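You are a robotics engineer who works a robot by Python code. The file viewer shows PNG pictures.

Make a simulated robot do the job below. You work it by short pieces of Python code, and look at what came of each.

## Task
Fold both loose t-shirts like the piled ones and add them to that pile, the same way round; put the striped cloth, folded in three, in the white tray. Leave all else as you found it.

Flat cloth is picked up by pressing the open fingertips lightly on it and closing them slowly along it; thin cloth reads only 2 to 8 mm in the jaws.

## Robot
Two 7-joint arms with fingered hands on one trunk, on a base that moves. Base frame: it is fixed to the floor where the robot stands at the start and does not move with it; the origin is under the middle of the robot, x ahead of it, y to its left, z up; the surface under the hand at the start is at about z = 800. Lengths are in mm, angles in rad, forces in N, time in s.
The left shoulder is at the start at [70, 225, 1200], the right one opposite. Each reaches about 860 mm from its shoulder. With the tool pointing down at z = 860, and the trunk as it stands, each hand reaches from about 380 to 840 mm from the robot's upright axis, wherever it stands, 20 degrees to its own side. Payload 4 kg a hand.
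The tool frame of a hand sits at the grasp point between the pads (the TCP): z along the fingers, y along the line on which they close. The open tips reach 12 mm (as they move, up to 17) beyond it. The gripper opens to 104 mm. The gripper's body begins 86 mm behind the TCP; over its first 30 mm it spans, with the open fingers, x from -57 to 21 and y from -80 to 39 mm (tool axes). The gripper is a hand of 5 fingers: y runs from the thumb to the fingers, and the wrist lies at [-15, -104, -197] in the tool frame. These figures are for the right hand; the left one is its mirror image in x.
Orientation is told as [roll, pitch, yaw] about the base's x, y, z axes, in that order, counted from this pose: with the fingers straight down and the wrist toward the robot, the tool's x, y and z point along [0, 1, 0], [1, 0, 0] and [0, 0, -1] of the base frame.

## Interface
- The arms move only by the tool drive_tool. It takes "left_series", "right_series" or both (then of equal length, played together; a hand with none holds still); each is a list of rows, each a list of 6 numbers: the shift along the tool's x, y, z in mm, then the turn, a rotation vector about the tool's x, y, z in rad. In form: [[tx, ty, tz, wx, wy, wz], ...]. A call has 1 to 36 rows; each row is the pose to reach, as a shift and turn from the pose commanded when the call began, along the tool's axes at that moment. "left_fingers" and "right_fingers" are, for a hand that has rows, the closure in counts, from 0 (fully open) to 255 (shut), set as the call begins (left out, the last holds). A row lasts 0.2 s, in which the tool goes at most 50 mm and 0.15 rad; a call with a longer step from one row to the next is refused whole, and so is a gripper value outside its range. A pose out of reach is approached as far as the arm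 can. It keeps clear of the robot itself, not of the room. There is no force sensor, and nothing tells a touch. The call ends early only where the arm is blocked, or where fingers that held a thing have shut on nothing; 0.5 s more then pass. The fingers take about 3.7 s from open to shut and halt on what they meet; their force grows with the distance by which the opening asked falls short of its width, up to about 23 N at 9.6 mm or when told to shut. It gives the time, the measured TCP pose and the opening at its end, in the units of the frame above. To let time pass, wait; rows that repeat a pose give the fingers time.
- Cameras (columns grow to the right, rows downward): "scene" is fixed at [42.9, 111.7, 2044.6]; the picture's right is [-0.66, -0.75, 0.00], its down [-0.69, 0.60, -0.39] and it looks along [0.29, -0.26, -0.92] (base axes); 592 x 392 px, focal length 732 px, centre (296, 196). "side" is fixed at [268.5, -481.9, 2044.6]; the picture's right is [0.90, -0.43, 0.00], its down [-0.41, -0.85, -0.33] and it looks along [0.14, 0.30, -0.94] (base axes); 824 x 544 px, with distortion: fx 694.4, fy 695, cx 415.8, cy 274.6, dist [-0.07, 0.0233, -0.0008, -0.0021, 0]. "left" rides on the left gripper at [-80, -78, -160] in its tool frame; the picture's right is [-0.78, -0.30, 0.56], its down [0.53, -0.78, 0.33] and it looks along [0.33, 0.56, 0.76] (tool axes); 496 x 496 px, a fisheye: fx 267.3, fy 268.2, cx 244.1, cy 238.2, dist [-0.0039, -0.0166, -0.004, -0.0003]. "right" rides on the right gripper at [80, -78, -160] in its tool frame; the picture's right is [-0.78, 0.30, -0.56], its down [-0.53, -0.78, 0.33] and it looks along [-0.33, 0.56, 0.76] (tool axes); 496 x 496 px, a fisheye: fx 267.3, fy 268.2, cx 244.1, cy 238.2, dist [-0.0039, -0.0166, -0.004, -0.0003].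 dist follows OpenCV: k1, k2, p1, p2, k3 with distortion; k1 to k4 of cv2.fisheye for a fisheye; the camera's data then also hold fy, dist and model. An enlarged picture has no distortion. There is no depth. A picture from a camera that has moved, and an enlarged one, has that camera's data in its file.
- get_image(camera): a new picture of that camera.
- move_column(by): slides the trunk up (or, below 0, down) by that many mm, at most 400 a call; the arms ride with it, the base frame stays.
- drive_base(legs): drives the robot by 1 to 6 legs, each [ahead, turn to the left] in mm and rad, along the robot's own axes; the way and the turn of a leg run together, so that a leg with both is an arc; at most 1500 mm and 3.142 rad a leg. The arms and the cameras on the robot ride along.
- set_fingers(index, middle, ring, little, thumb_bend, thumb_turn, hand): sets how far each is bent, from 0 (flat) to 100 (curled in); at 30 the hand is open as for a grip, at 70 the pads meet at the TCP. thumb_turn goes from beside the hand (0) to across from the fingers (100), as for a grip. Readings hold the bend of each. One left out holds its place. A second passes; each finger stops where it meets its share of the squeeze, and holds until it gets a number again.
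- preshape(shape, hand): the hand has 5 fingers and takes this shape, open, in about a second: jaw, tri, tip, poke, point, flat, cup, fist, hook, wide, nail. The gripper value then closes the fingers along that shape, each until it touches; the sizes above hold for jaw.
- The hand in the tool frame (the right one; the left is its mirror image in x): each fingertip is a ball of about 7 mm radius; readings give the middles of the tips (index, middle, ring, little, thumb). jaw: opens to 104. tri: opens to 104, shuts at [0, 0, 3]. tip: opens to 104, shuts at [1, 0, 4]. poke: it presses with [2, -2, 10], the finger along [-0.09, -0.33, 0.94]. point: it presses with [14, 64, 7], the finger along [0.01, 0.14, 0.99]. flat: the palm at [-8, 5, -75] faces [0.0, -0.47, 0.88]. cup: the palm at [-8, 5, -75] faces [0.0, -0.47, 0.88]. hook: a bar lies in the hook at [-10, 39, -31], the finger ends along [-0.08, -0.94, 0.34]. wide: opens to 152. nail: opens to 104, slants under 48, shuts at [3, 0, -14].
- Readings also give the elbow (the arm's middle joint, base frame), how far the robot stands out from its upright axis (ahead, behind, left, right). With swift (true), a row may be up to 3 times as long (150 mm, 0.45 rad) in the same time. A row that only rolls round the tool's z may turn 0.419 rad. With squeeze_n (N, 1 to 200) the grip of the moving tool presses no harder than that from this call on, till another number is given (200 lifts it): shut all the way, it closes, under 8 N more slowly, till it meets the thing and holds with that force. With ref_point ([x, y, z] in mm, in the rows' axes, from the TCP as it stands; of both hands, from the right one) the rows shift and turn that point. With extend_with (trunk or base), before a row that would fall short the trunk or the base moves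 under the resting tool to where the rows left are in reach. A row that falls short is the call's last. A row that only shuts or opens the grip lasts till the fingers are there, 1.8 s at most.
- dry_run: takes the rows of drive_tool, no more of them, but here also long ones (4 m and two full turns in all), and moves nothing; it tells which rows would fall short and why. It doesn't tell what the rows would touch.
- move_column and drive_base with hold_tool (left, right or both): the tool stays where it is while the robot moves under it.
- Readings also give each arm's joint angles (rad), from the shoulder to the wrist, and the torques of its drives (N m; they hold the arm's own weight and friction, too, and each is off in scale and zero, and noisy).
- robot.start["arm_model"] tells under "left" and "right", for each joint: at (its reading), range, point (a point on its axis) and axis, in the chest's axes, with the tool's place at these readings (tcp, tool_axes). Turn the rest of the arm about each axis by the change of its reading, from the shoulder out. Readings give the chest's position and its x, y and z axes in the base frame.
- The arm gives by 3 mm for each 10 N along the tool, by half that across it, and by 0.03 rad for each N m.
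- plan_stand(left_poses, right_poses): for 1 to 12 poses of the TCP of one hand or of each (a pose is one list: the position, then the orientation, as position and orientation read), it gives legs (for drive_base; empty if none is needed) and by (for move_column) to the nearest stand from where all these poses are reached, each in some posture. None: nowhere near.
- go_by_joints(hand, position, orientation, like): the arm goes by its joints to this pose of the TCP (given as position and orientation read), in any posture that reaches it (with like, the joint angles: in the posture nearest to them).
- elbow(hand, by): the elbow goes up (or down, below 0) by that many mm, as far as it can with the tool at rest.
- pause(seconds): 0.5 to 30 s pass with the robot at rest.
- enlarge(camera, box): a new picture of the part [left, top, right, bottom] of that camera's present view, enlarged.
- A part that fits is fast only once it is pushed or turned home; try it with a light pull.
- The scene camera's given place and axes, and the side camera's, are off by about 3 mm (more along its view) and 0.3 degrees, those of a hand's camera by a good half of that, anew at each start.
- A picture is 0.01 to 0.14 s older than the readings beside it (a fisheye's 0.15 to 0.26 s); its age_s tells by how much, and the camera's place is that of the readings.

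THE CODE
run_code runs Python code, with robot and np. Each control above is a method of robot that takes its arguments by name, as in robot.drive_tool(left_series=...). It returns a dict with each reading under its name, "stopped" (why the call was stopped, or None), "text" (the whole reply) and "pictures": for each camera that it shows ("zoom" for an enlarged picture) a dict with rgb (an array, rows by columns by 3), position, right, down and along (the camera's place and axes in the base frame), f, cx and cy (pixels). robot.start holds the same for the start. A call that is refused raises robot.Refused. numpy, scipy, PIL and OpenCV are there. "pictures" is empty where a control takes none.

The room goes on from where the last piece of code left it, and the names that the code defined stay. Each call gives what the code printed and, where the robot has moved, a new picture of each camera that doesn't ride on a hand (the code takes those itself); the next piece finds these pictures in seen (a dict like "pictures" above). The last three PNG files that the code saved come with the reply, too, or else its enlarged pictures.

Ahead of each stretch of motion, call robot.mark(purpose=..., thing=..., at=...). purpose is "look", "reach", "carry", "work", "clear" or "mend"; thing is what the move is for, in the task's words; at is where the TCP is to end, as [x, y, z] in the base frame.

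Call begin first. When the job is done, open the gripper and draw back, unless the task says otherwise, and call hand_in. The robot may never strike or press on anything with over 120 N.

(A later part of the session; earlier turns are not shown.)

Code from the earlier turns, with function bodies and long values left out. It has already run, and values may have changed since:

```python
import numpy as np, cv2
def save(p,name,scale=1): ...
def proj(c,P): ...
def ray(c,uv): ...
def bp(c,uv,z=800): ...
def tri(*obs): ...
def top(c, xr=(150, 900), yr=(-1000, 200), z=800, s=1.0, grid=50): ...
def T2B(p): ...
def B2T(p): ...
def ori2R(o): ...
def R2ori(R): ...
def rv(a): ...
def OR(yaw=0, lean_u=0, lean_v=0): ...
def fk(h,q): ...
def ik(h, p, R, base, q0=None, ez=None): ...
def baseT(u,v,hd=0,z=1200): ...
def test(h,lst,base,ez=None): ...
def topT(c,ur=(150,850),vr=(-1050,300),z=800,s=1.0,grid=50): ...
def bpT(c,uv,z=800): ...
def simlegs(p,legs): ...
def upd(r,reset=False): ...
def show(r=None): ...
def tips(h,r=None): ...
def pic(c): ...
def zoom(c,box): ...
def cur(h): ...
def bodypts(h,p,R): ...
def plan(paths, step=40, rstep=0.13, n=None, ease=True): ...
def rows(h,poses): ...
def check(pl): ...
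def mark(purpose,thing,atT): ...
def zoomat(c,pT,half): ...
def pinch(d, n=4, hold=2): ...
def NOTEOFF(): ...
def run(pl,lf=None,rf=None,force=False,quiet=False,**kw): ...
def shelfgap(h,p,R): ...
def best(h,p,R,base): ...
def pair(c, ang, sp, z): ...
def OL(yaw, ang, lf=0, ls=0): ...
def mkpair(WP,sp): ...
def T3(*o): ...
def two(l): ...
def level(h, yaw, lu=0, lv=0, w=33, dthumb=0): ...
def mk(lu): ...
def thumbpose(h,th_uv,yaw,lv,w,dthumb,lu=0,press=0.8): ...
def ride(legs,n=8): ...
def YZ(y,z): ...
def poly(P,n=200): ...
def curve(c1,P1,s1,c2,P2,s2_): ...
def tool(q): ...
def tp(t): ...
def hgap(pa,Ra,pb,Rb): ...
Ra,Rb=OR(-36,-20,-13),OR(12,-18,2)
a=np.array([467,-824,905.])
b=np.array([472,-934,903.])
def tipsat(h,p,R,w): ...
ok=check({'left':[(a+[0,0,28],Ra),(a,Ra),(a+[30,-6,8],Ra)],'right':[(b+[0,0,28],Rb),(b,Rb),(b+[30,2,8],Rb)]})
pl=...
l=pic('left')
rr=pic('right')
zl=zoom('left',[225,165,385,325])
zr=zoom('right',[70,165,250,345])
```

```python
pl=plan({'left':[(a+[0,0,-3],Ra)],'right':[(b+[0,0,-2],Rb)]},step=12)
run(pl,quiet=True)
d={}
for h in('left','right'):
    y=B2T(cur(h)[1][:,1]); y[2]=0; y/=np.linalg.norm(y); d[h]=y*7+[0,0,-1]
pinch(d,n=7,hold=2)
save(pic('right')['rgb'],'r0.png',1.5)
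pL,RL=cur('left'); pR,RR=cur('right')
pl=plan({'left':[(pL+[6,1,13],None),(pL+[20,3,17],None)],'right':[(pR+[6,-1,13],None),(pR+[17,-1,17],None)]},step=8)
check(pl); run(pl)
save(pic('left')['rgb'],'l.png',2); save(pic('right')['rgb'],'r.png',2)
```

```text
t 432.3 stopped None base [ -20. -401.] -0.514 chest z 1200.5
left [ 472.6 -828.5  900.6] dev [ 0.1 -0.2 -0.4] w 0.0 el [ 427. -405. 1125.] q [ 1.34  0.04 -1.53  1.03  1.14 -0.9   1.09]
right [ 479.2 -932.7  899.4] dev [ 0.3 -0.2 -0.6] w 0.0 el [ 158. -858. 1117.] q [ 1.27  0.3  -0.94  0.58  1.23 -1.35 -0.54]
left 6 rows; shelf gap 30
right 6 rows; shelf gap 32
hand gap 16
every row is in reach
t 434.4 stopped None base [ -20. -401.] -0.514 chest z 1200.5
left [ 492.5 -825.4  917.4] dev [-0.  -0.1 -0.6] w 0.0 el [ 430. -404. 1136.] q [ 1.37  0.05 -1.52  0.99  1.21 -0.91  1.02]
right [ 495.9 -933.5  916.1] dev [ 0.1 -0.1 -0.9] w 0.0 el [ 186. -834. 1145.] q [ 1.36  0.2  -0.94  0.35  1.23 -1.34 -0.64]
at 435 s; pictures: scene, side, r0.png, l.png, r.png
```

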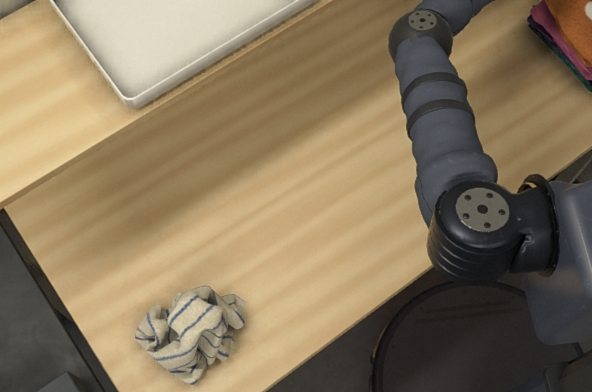

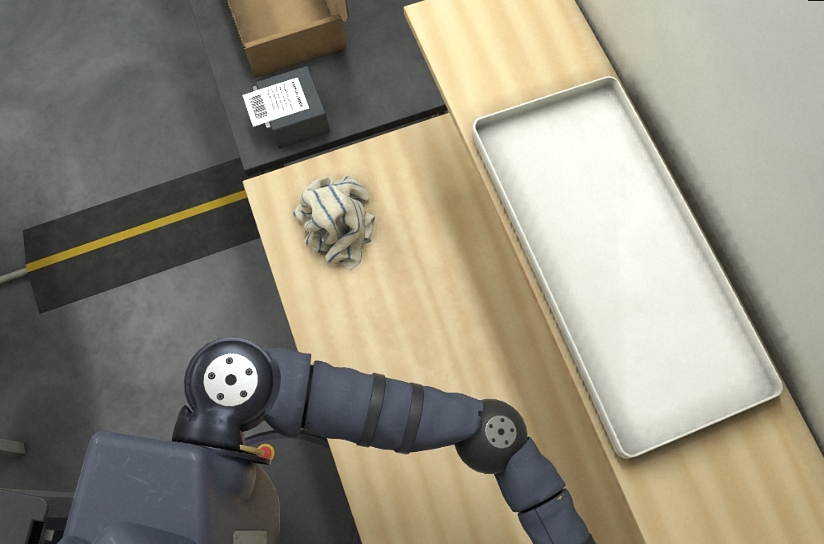

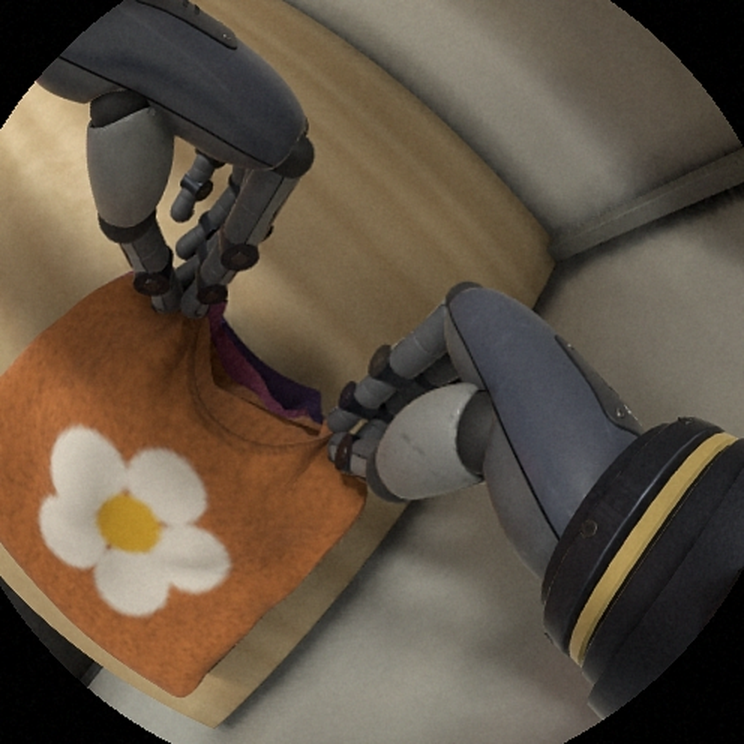

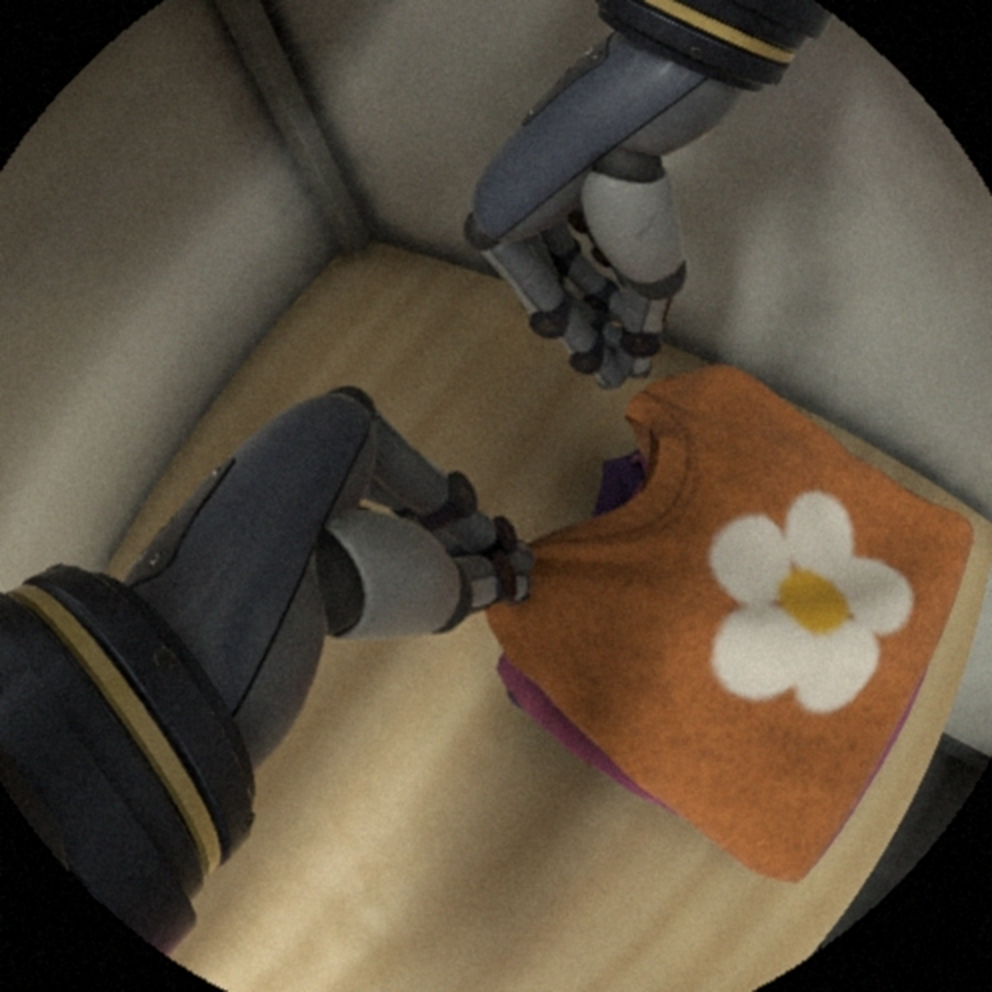

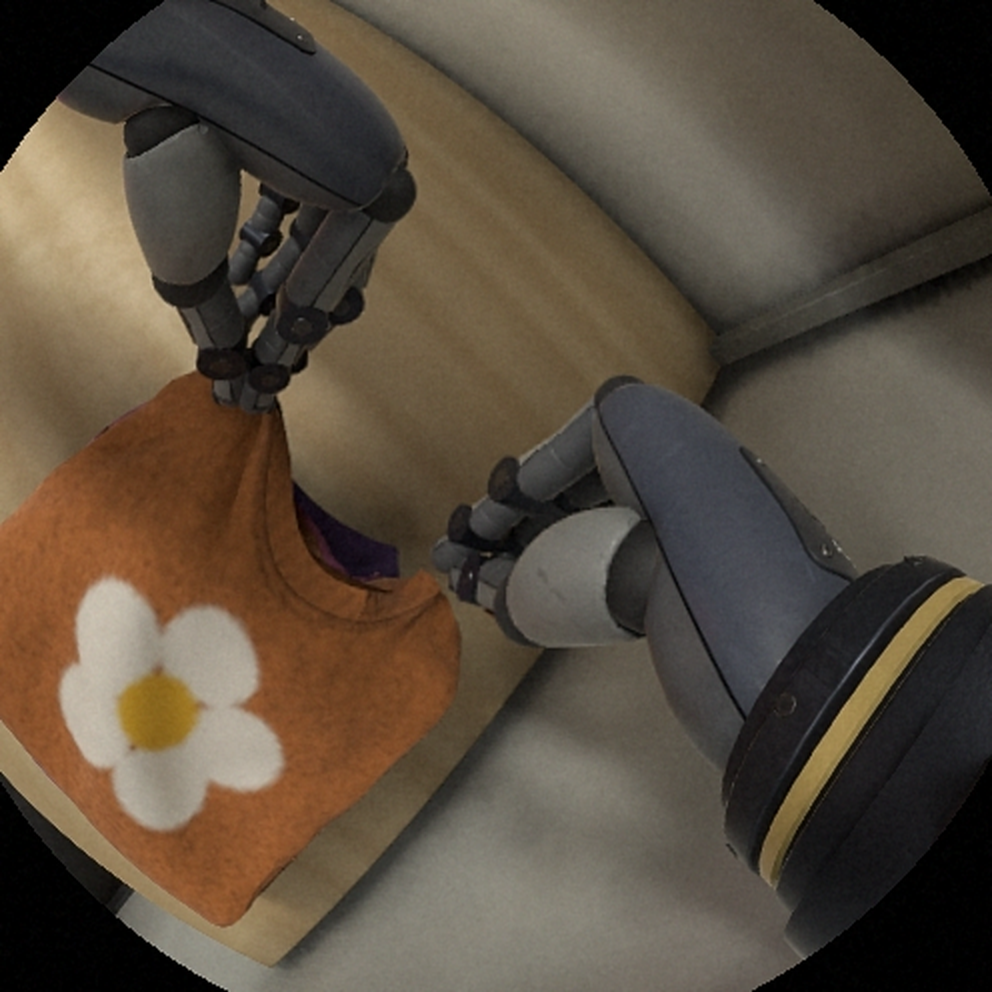

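```python
l=pic('left'); rr=pic('right')
zl=zoom('left',[225,165,405,345]); zr=zoom('right',[70,175,250,355])
save(zl['rgb'],'l.png',2); save(zr['rgb'],'r.png',2)
print(T3((l,(626,415),2),(rr,(428,573),2)),T3((l,(813,600),2),(rr,(157,712),2)))
zs=zoom('scene',[500,0,592,65]); save(zs['rgb'],'s.png',1.8)
```

```text
(array([ 490.4, -927.1,  877.9]), [0.7, 0.7]) (array([ 381.7, -876.7,  910.5]), [1.4, 1.4])
at 435 s; pictures: l.png, r.png, s.png
```

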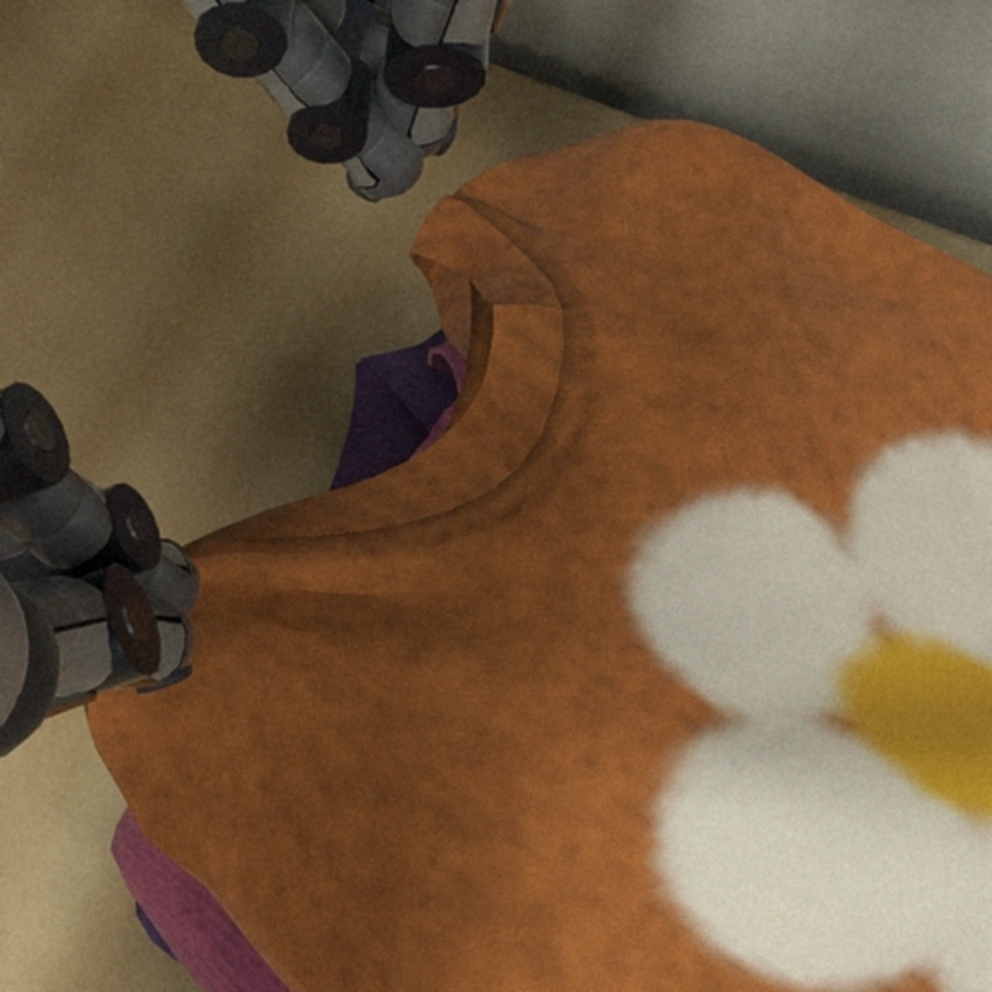

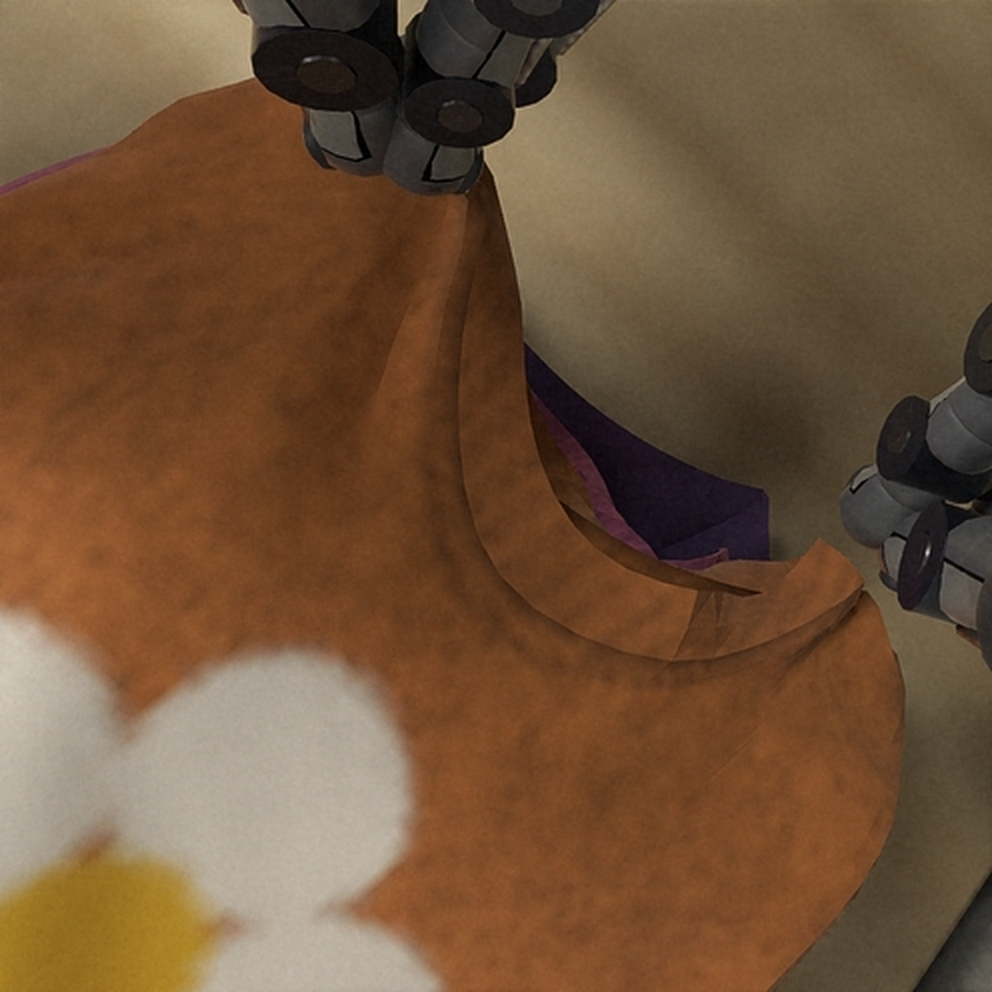

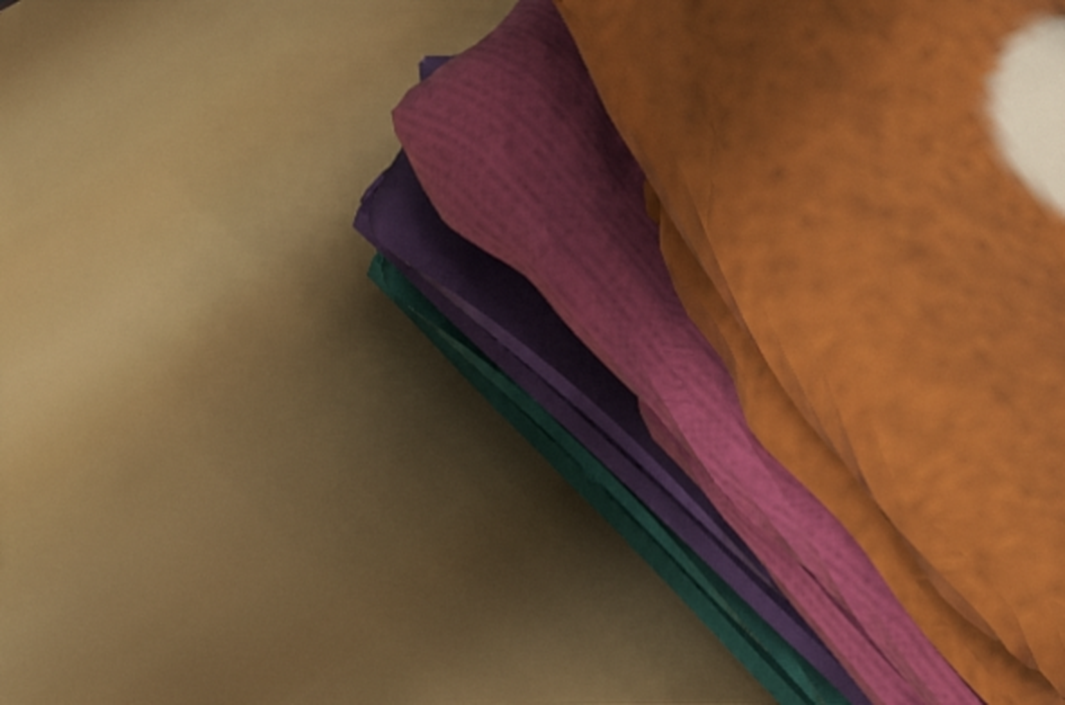

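```python
pL,RL=cur('left'); pR,RR=cur('right')
pl=plan({'left':[(pL+[-5,0,17],None),(pL+[-14,0,34],None)],'right':[(pR+[-4,-2,12],OR(12,-15,2)),(pR+[-10,-4,24],OR(12,-12,2))]},step=10)
if check(pl):
    run(pl,rf=147)
    l=pic('left'); rr=pic('right')
    zl=zoom('left',[225,165,405,345]); zr=zoom('right',[70,175,250,355])
    save(zl['rgb'],'l.png',2); save(zr['rgb'],'r.png',2)
    zs=zoom('scene',[500,0,592,65]); save(zs['rgb'],'s.png',1.8)
```

```text
left 6 rows; shelf gap 29
right 6 rows; shelf gap 28
hand gap 19
every row is in reach
t 436.5 stopped None base [ -20. -401.] -0.514 chest z 1200.5
left [ 479.3 -825.7  951.4] dev [ 0.8 -0.4 -0.6] w 0.0 el [ 436. -400. 1151.] q [ 1.42  0.06 -1.5   1.07  1.2  -0.97  1.08]
right [ 486.  -937.3  940.6] dev [ 0.2  0.1 -0.4] w 42.6 el [ 140. -875. 1120.] q [ 1.27  0.38 -0.9   0.74  1.24 -1.35 -0.49]
at 437 s; pictures: scene, side, l.png, r.png, s.png
```

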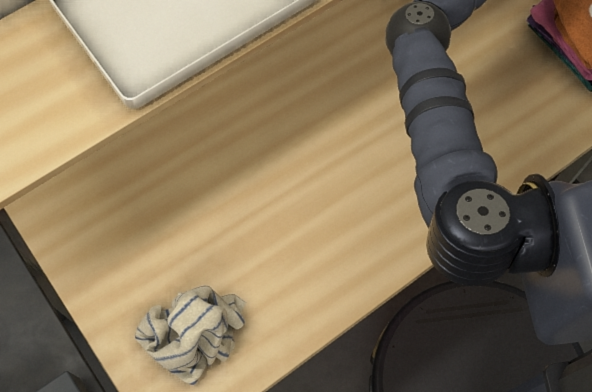

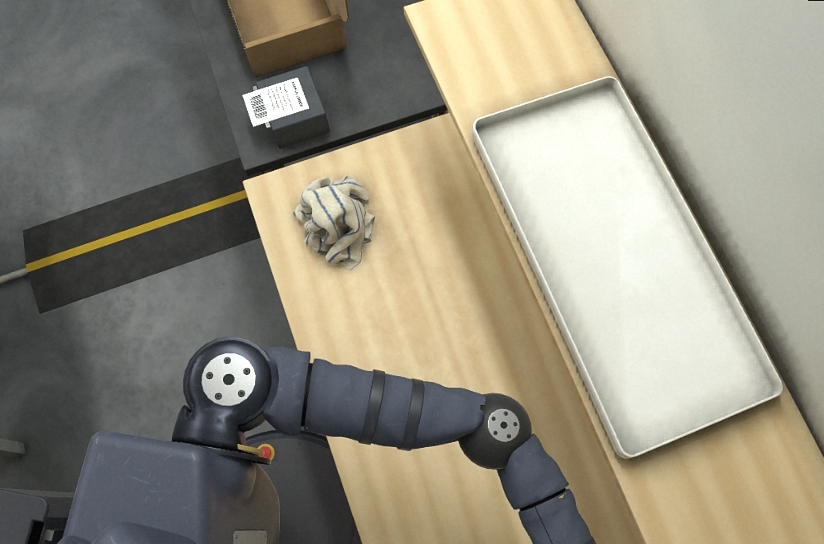

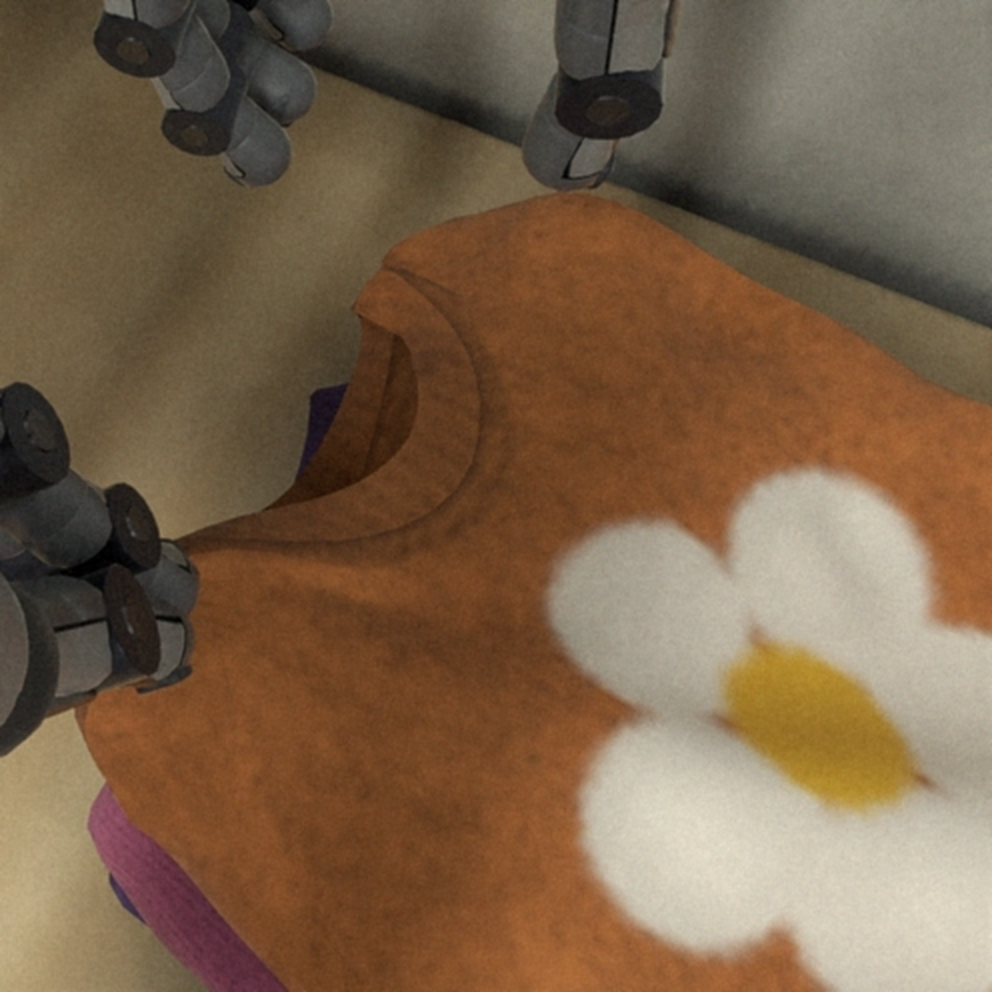

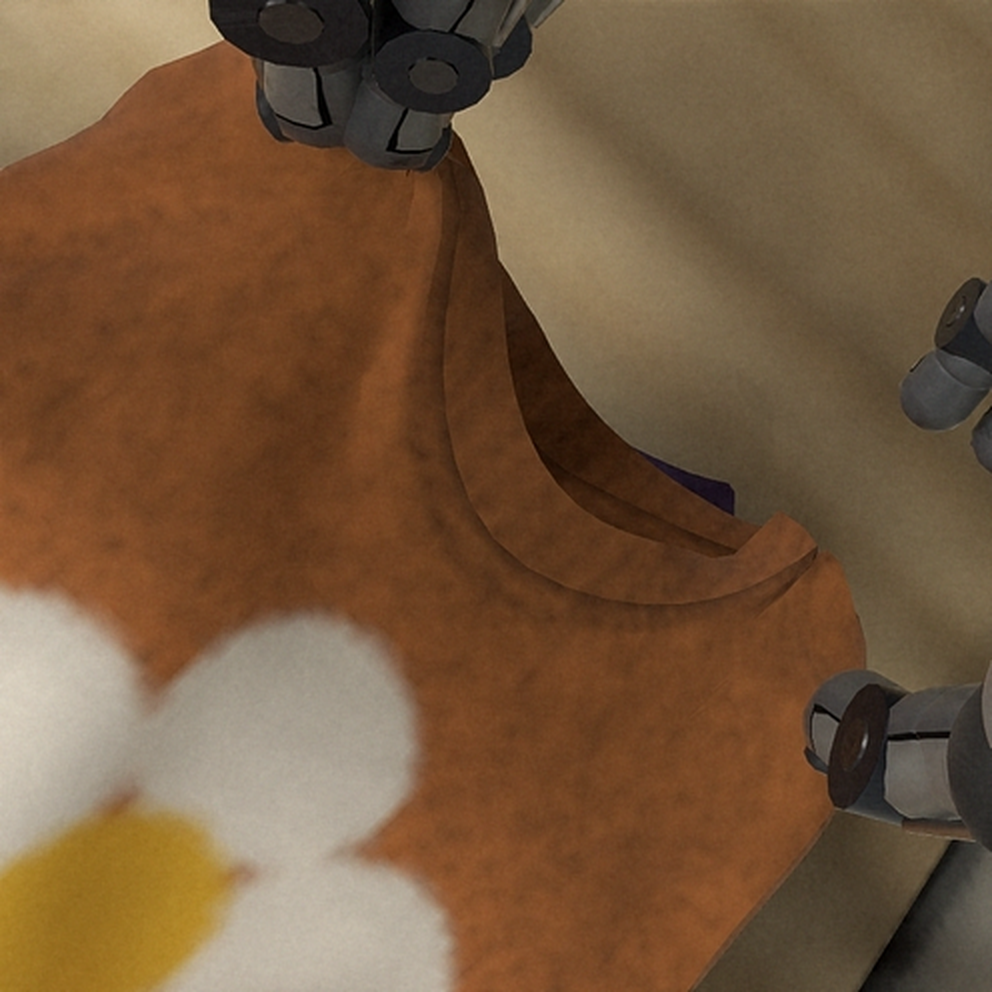

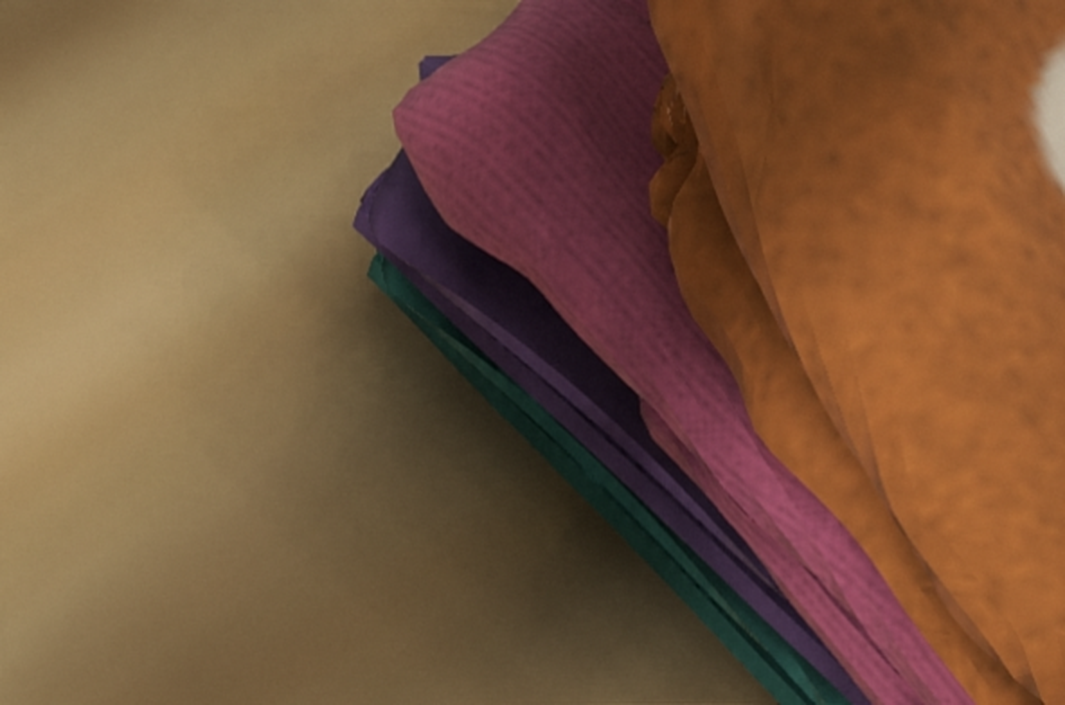

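```python
pL,RL=cur('left')
pl=plan({'left':[((489,-825,922),None),((492,-825,896),None)]},step=12)
run(pl,quiet=True)
p,R=cur('left'); y=B2T(R[:,1]); y[2]=0; y/=np.linalg.norm(y)
pl={'left':[(p+y*9*(i+1)/4+np.array([2,0,2])*(i+1)/4,R) for i in range(4)]}
q=pl['left'][-1][0]
pl['left']+=[(q+np.array(d),R) for d in[(1,1,10),(-2,4,24),(-8,9,38),(-12,12,44)]]
check(pl); run(pl,lf=195)
l=pic('left'); rr=pic('right')
save(l['rgb'],'l.png',2); save(rr['rgb'],'r.png',2)
zs=zoom('scene',[500,0,592,65]); save(zs['rgb'],'s.png',1.8)
```

```text
left 8 rows; shelf gap 22
every row is in reach
t 440.7 stopped None base [ -20. -401.] -0.514 chest z 1200.5
left [ 489.2 -819.2  941.2] dev [ 0.1 -0.7 -0.8] w 25.1 el [ 437. -394. 1145.] q [ 1.4   0.08 -1.5   1.06  1.2  -0.96  1.06]
right [ 486.  -937.2  940.5] dev [ 0.2  0.2 -0.5] w 42.6 el [ 140. -875. 1121.] q [ 1.27  0.38 -0.9   0.74  1.24 -1.35 -0.49]
at 441 s; pictures: scene, side, l.png, r.png, s.png
```

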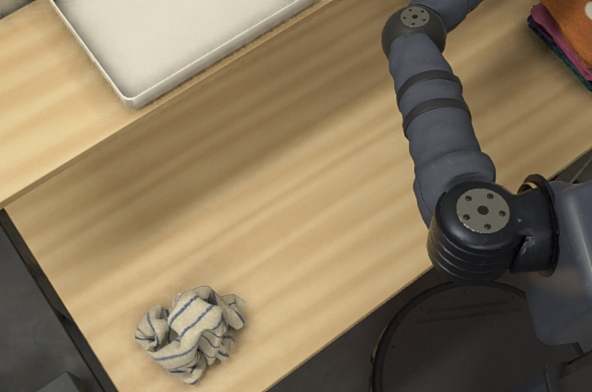

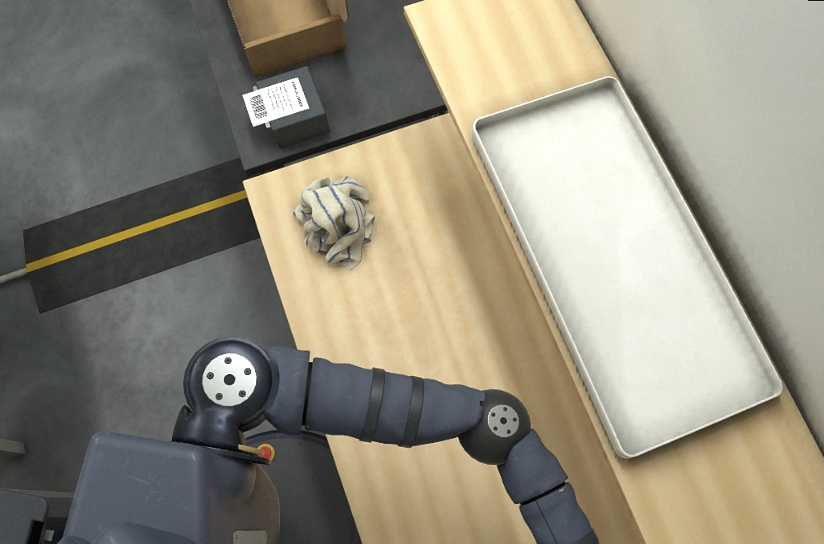

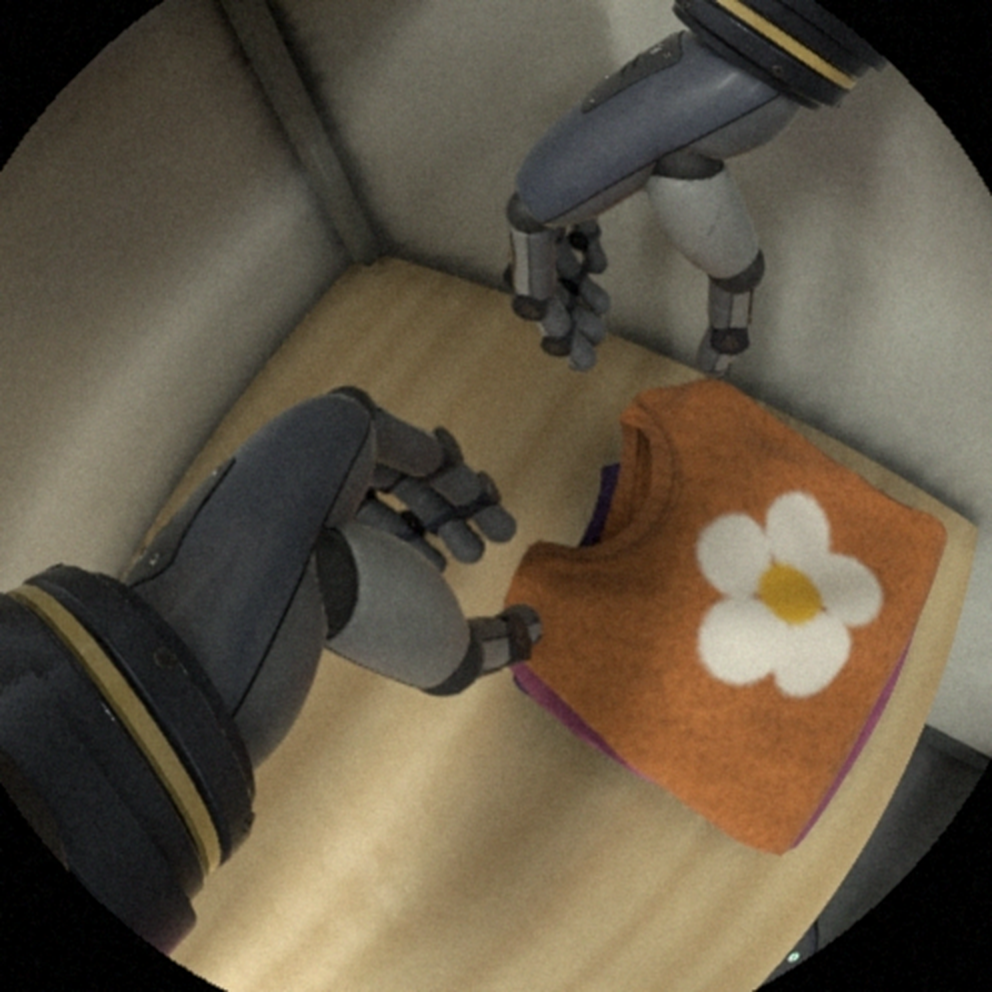

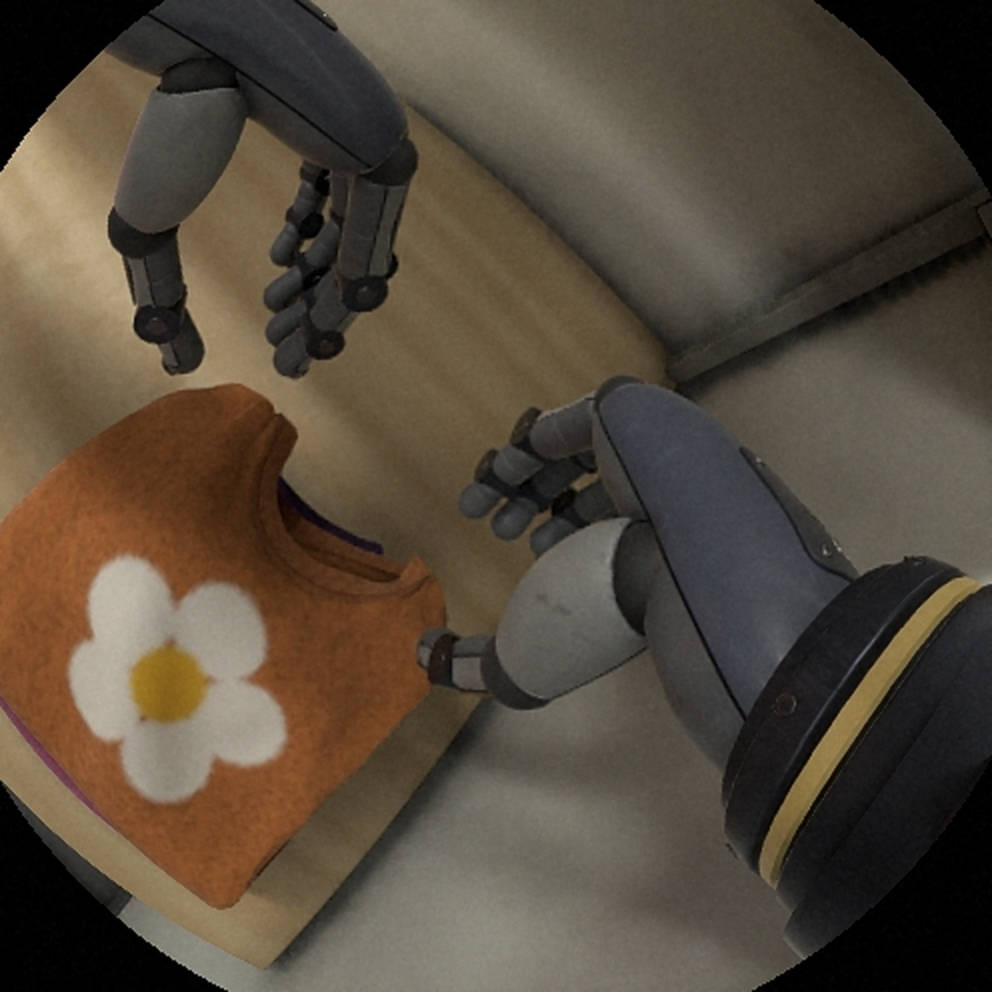

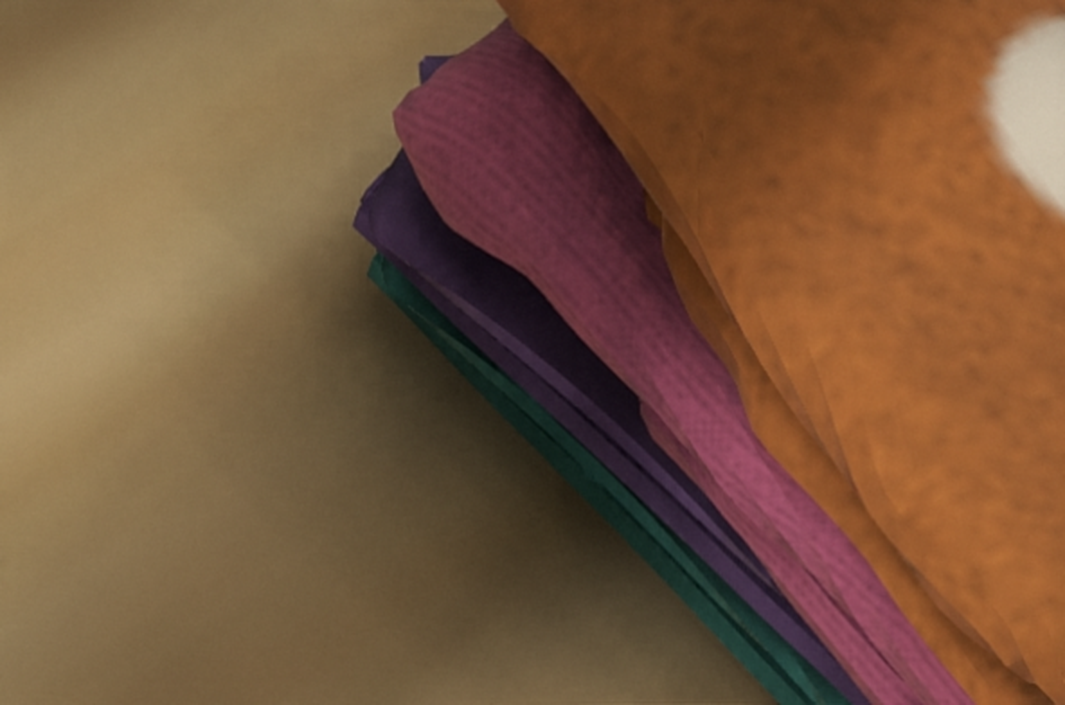

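```python
zl=zoom('left',[235,165,405,335]); zr=zoom('right',[70,175,240,345])
save(zl['rgb'],'l.png',2); save(zr['rgb'],'r.png',2)
print('R tip',T3((l,(621,418),2),(rr,(416,557),2)),'flower',T3((l,(790,593),2),(rr,(168,684),2)))
save(topT(rr,(250,540),(-1010,-730),890,3,20),'t.png',1)
```

```text
R tip (array([ 491.4, -926.6,  884.4]), [1.6, 1.6]) flower (array([ 380.3, -878.1,  905.4]), [2.0, 2.0])
at 441 s; pictures: l.png, r.png, t.png
```

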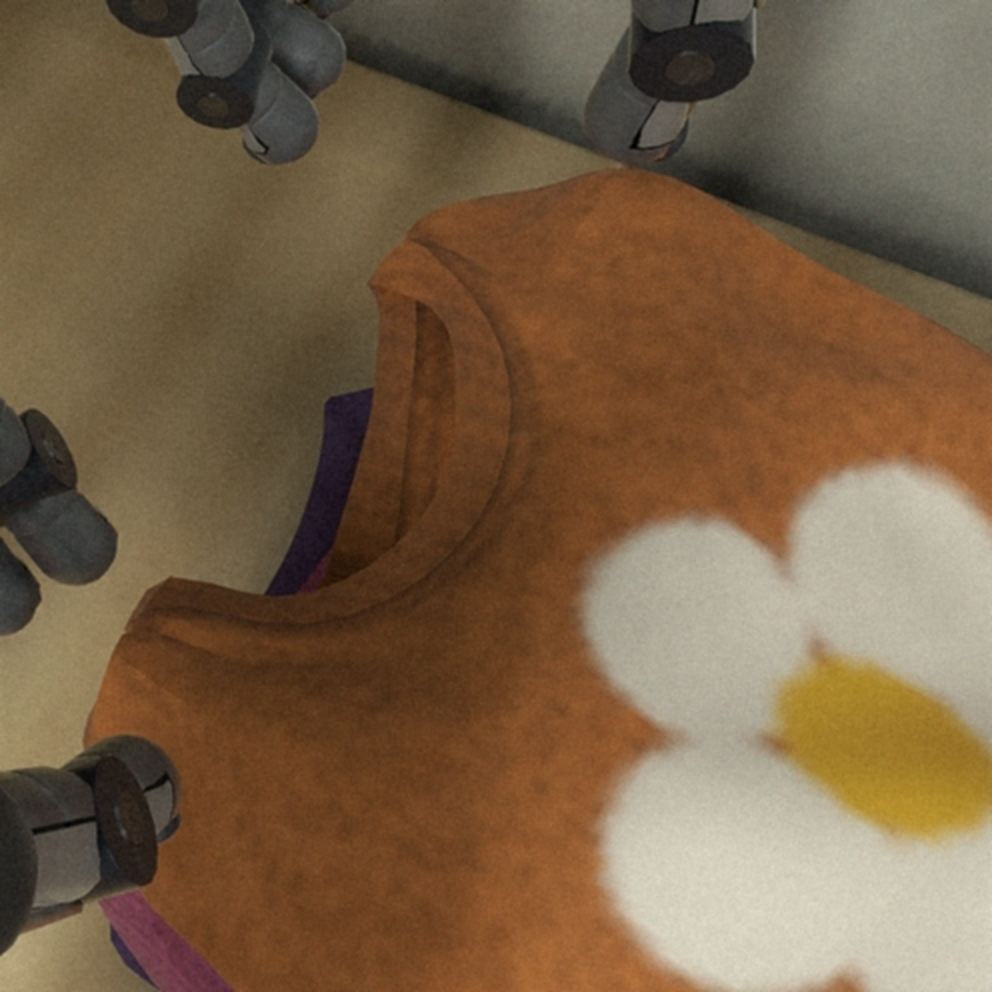

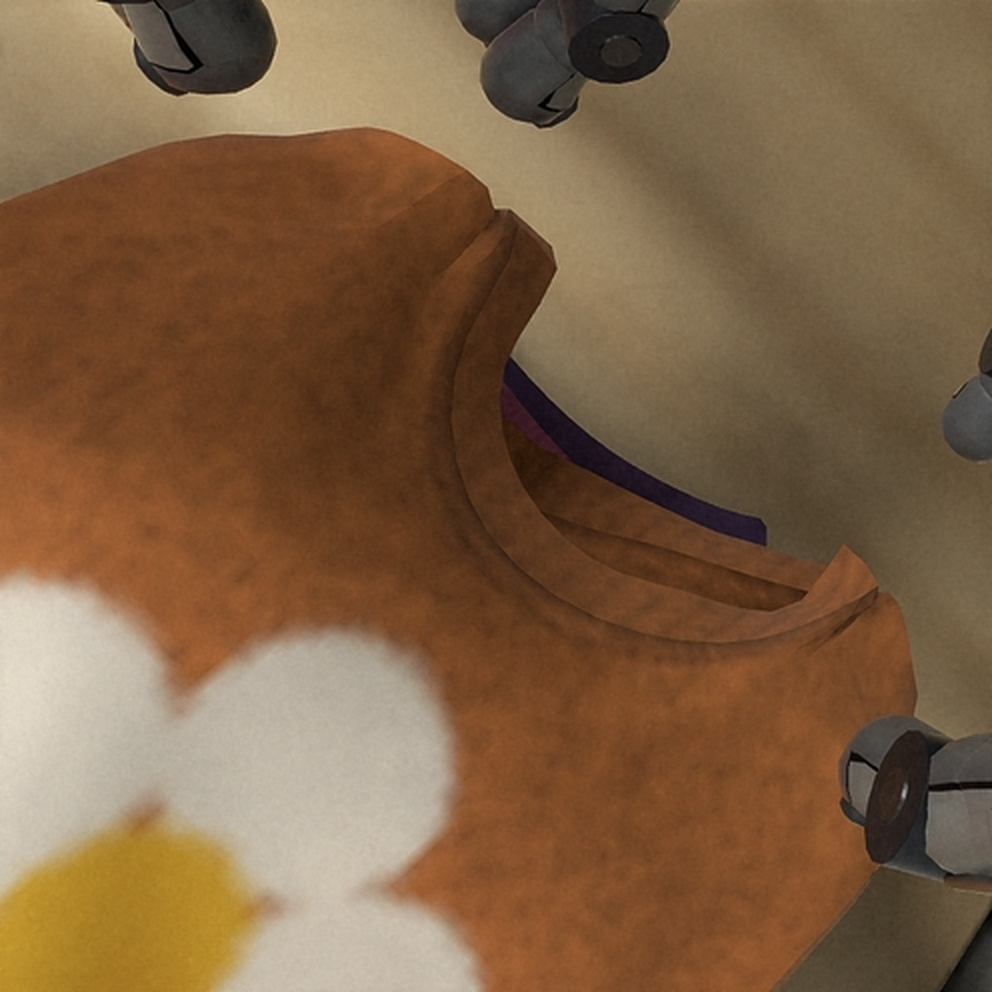

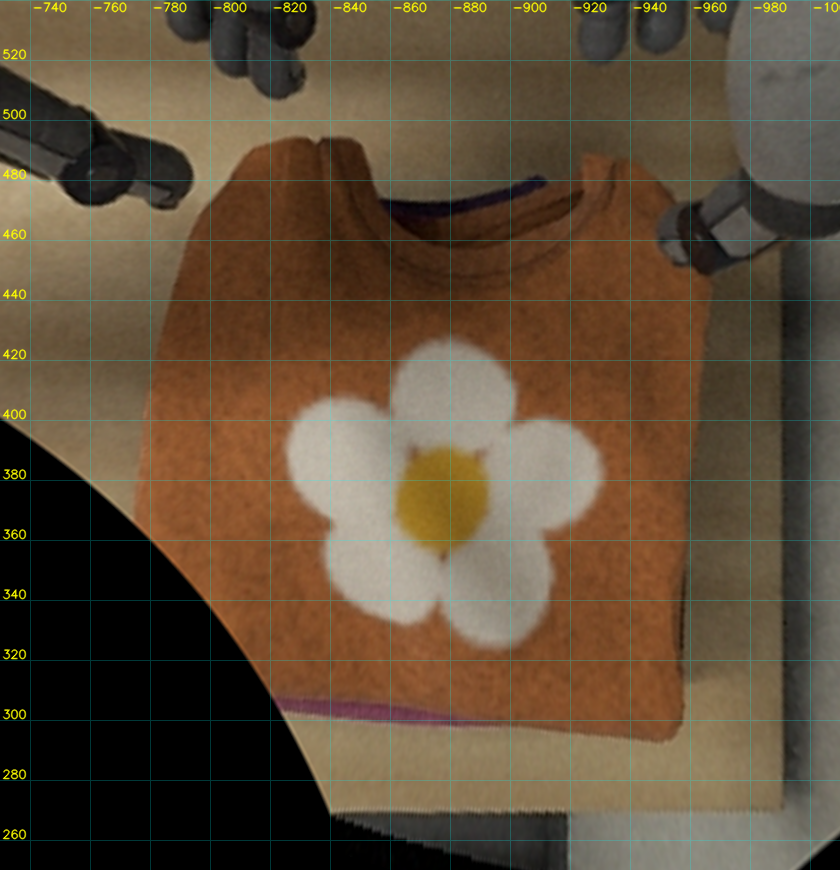

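```python
zc=zoomat('scene',(360,95,830),56); save(zc['rgb'],'c.png',2)
zd=zoomat('side',(360,95,830),52); save(zd['rgb'],'d.png',1.6)
save(topT(zd,(260,470),(-30,220),830,4,20),'t.png',1)
```

```text
at 441 s; pictures: c.png, d.png, t.png
```

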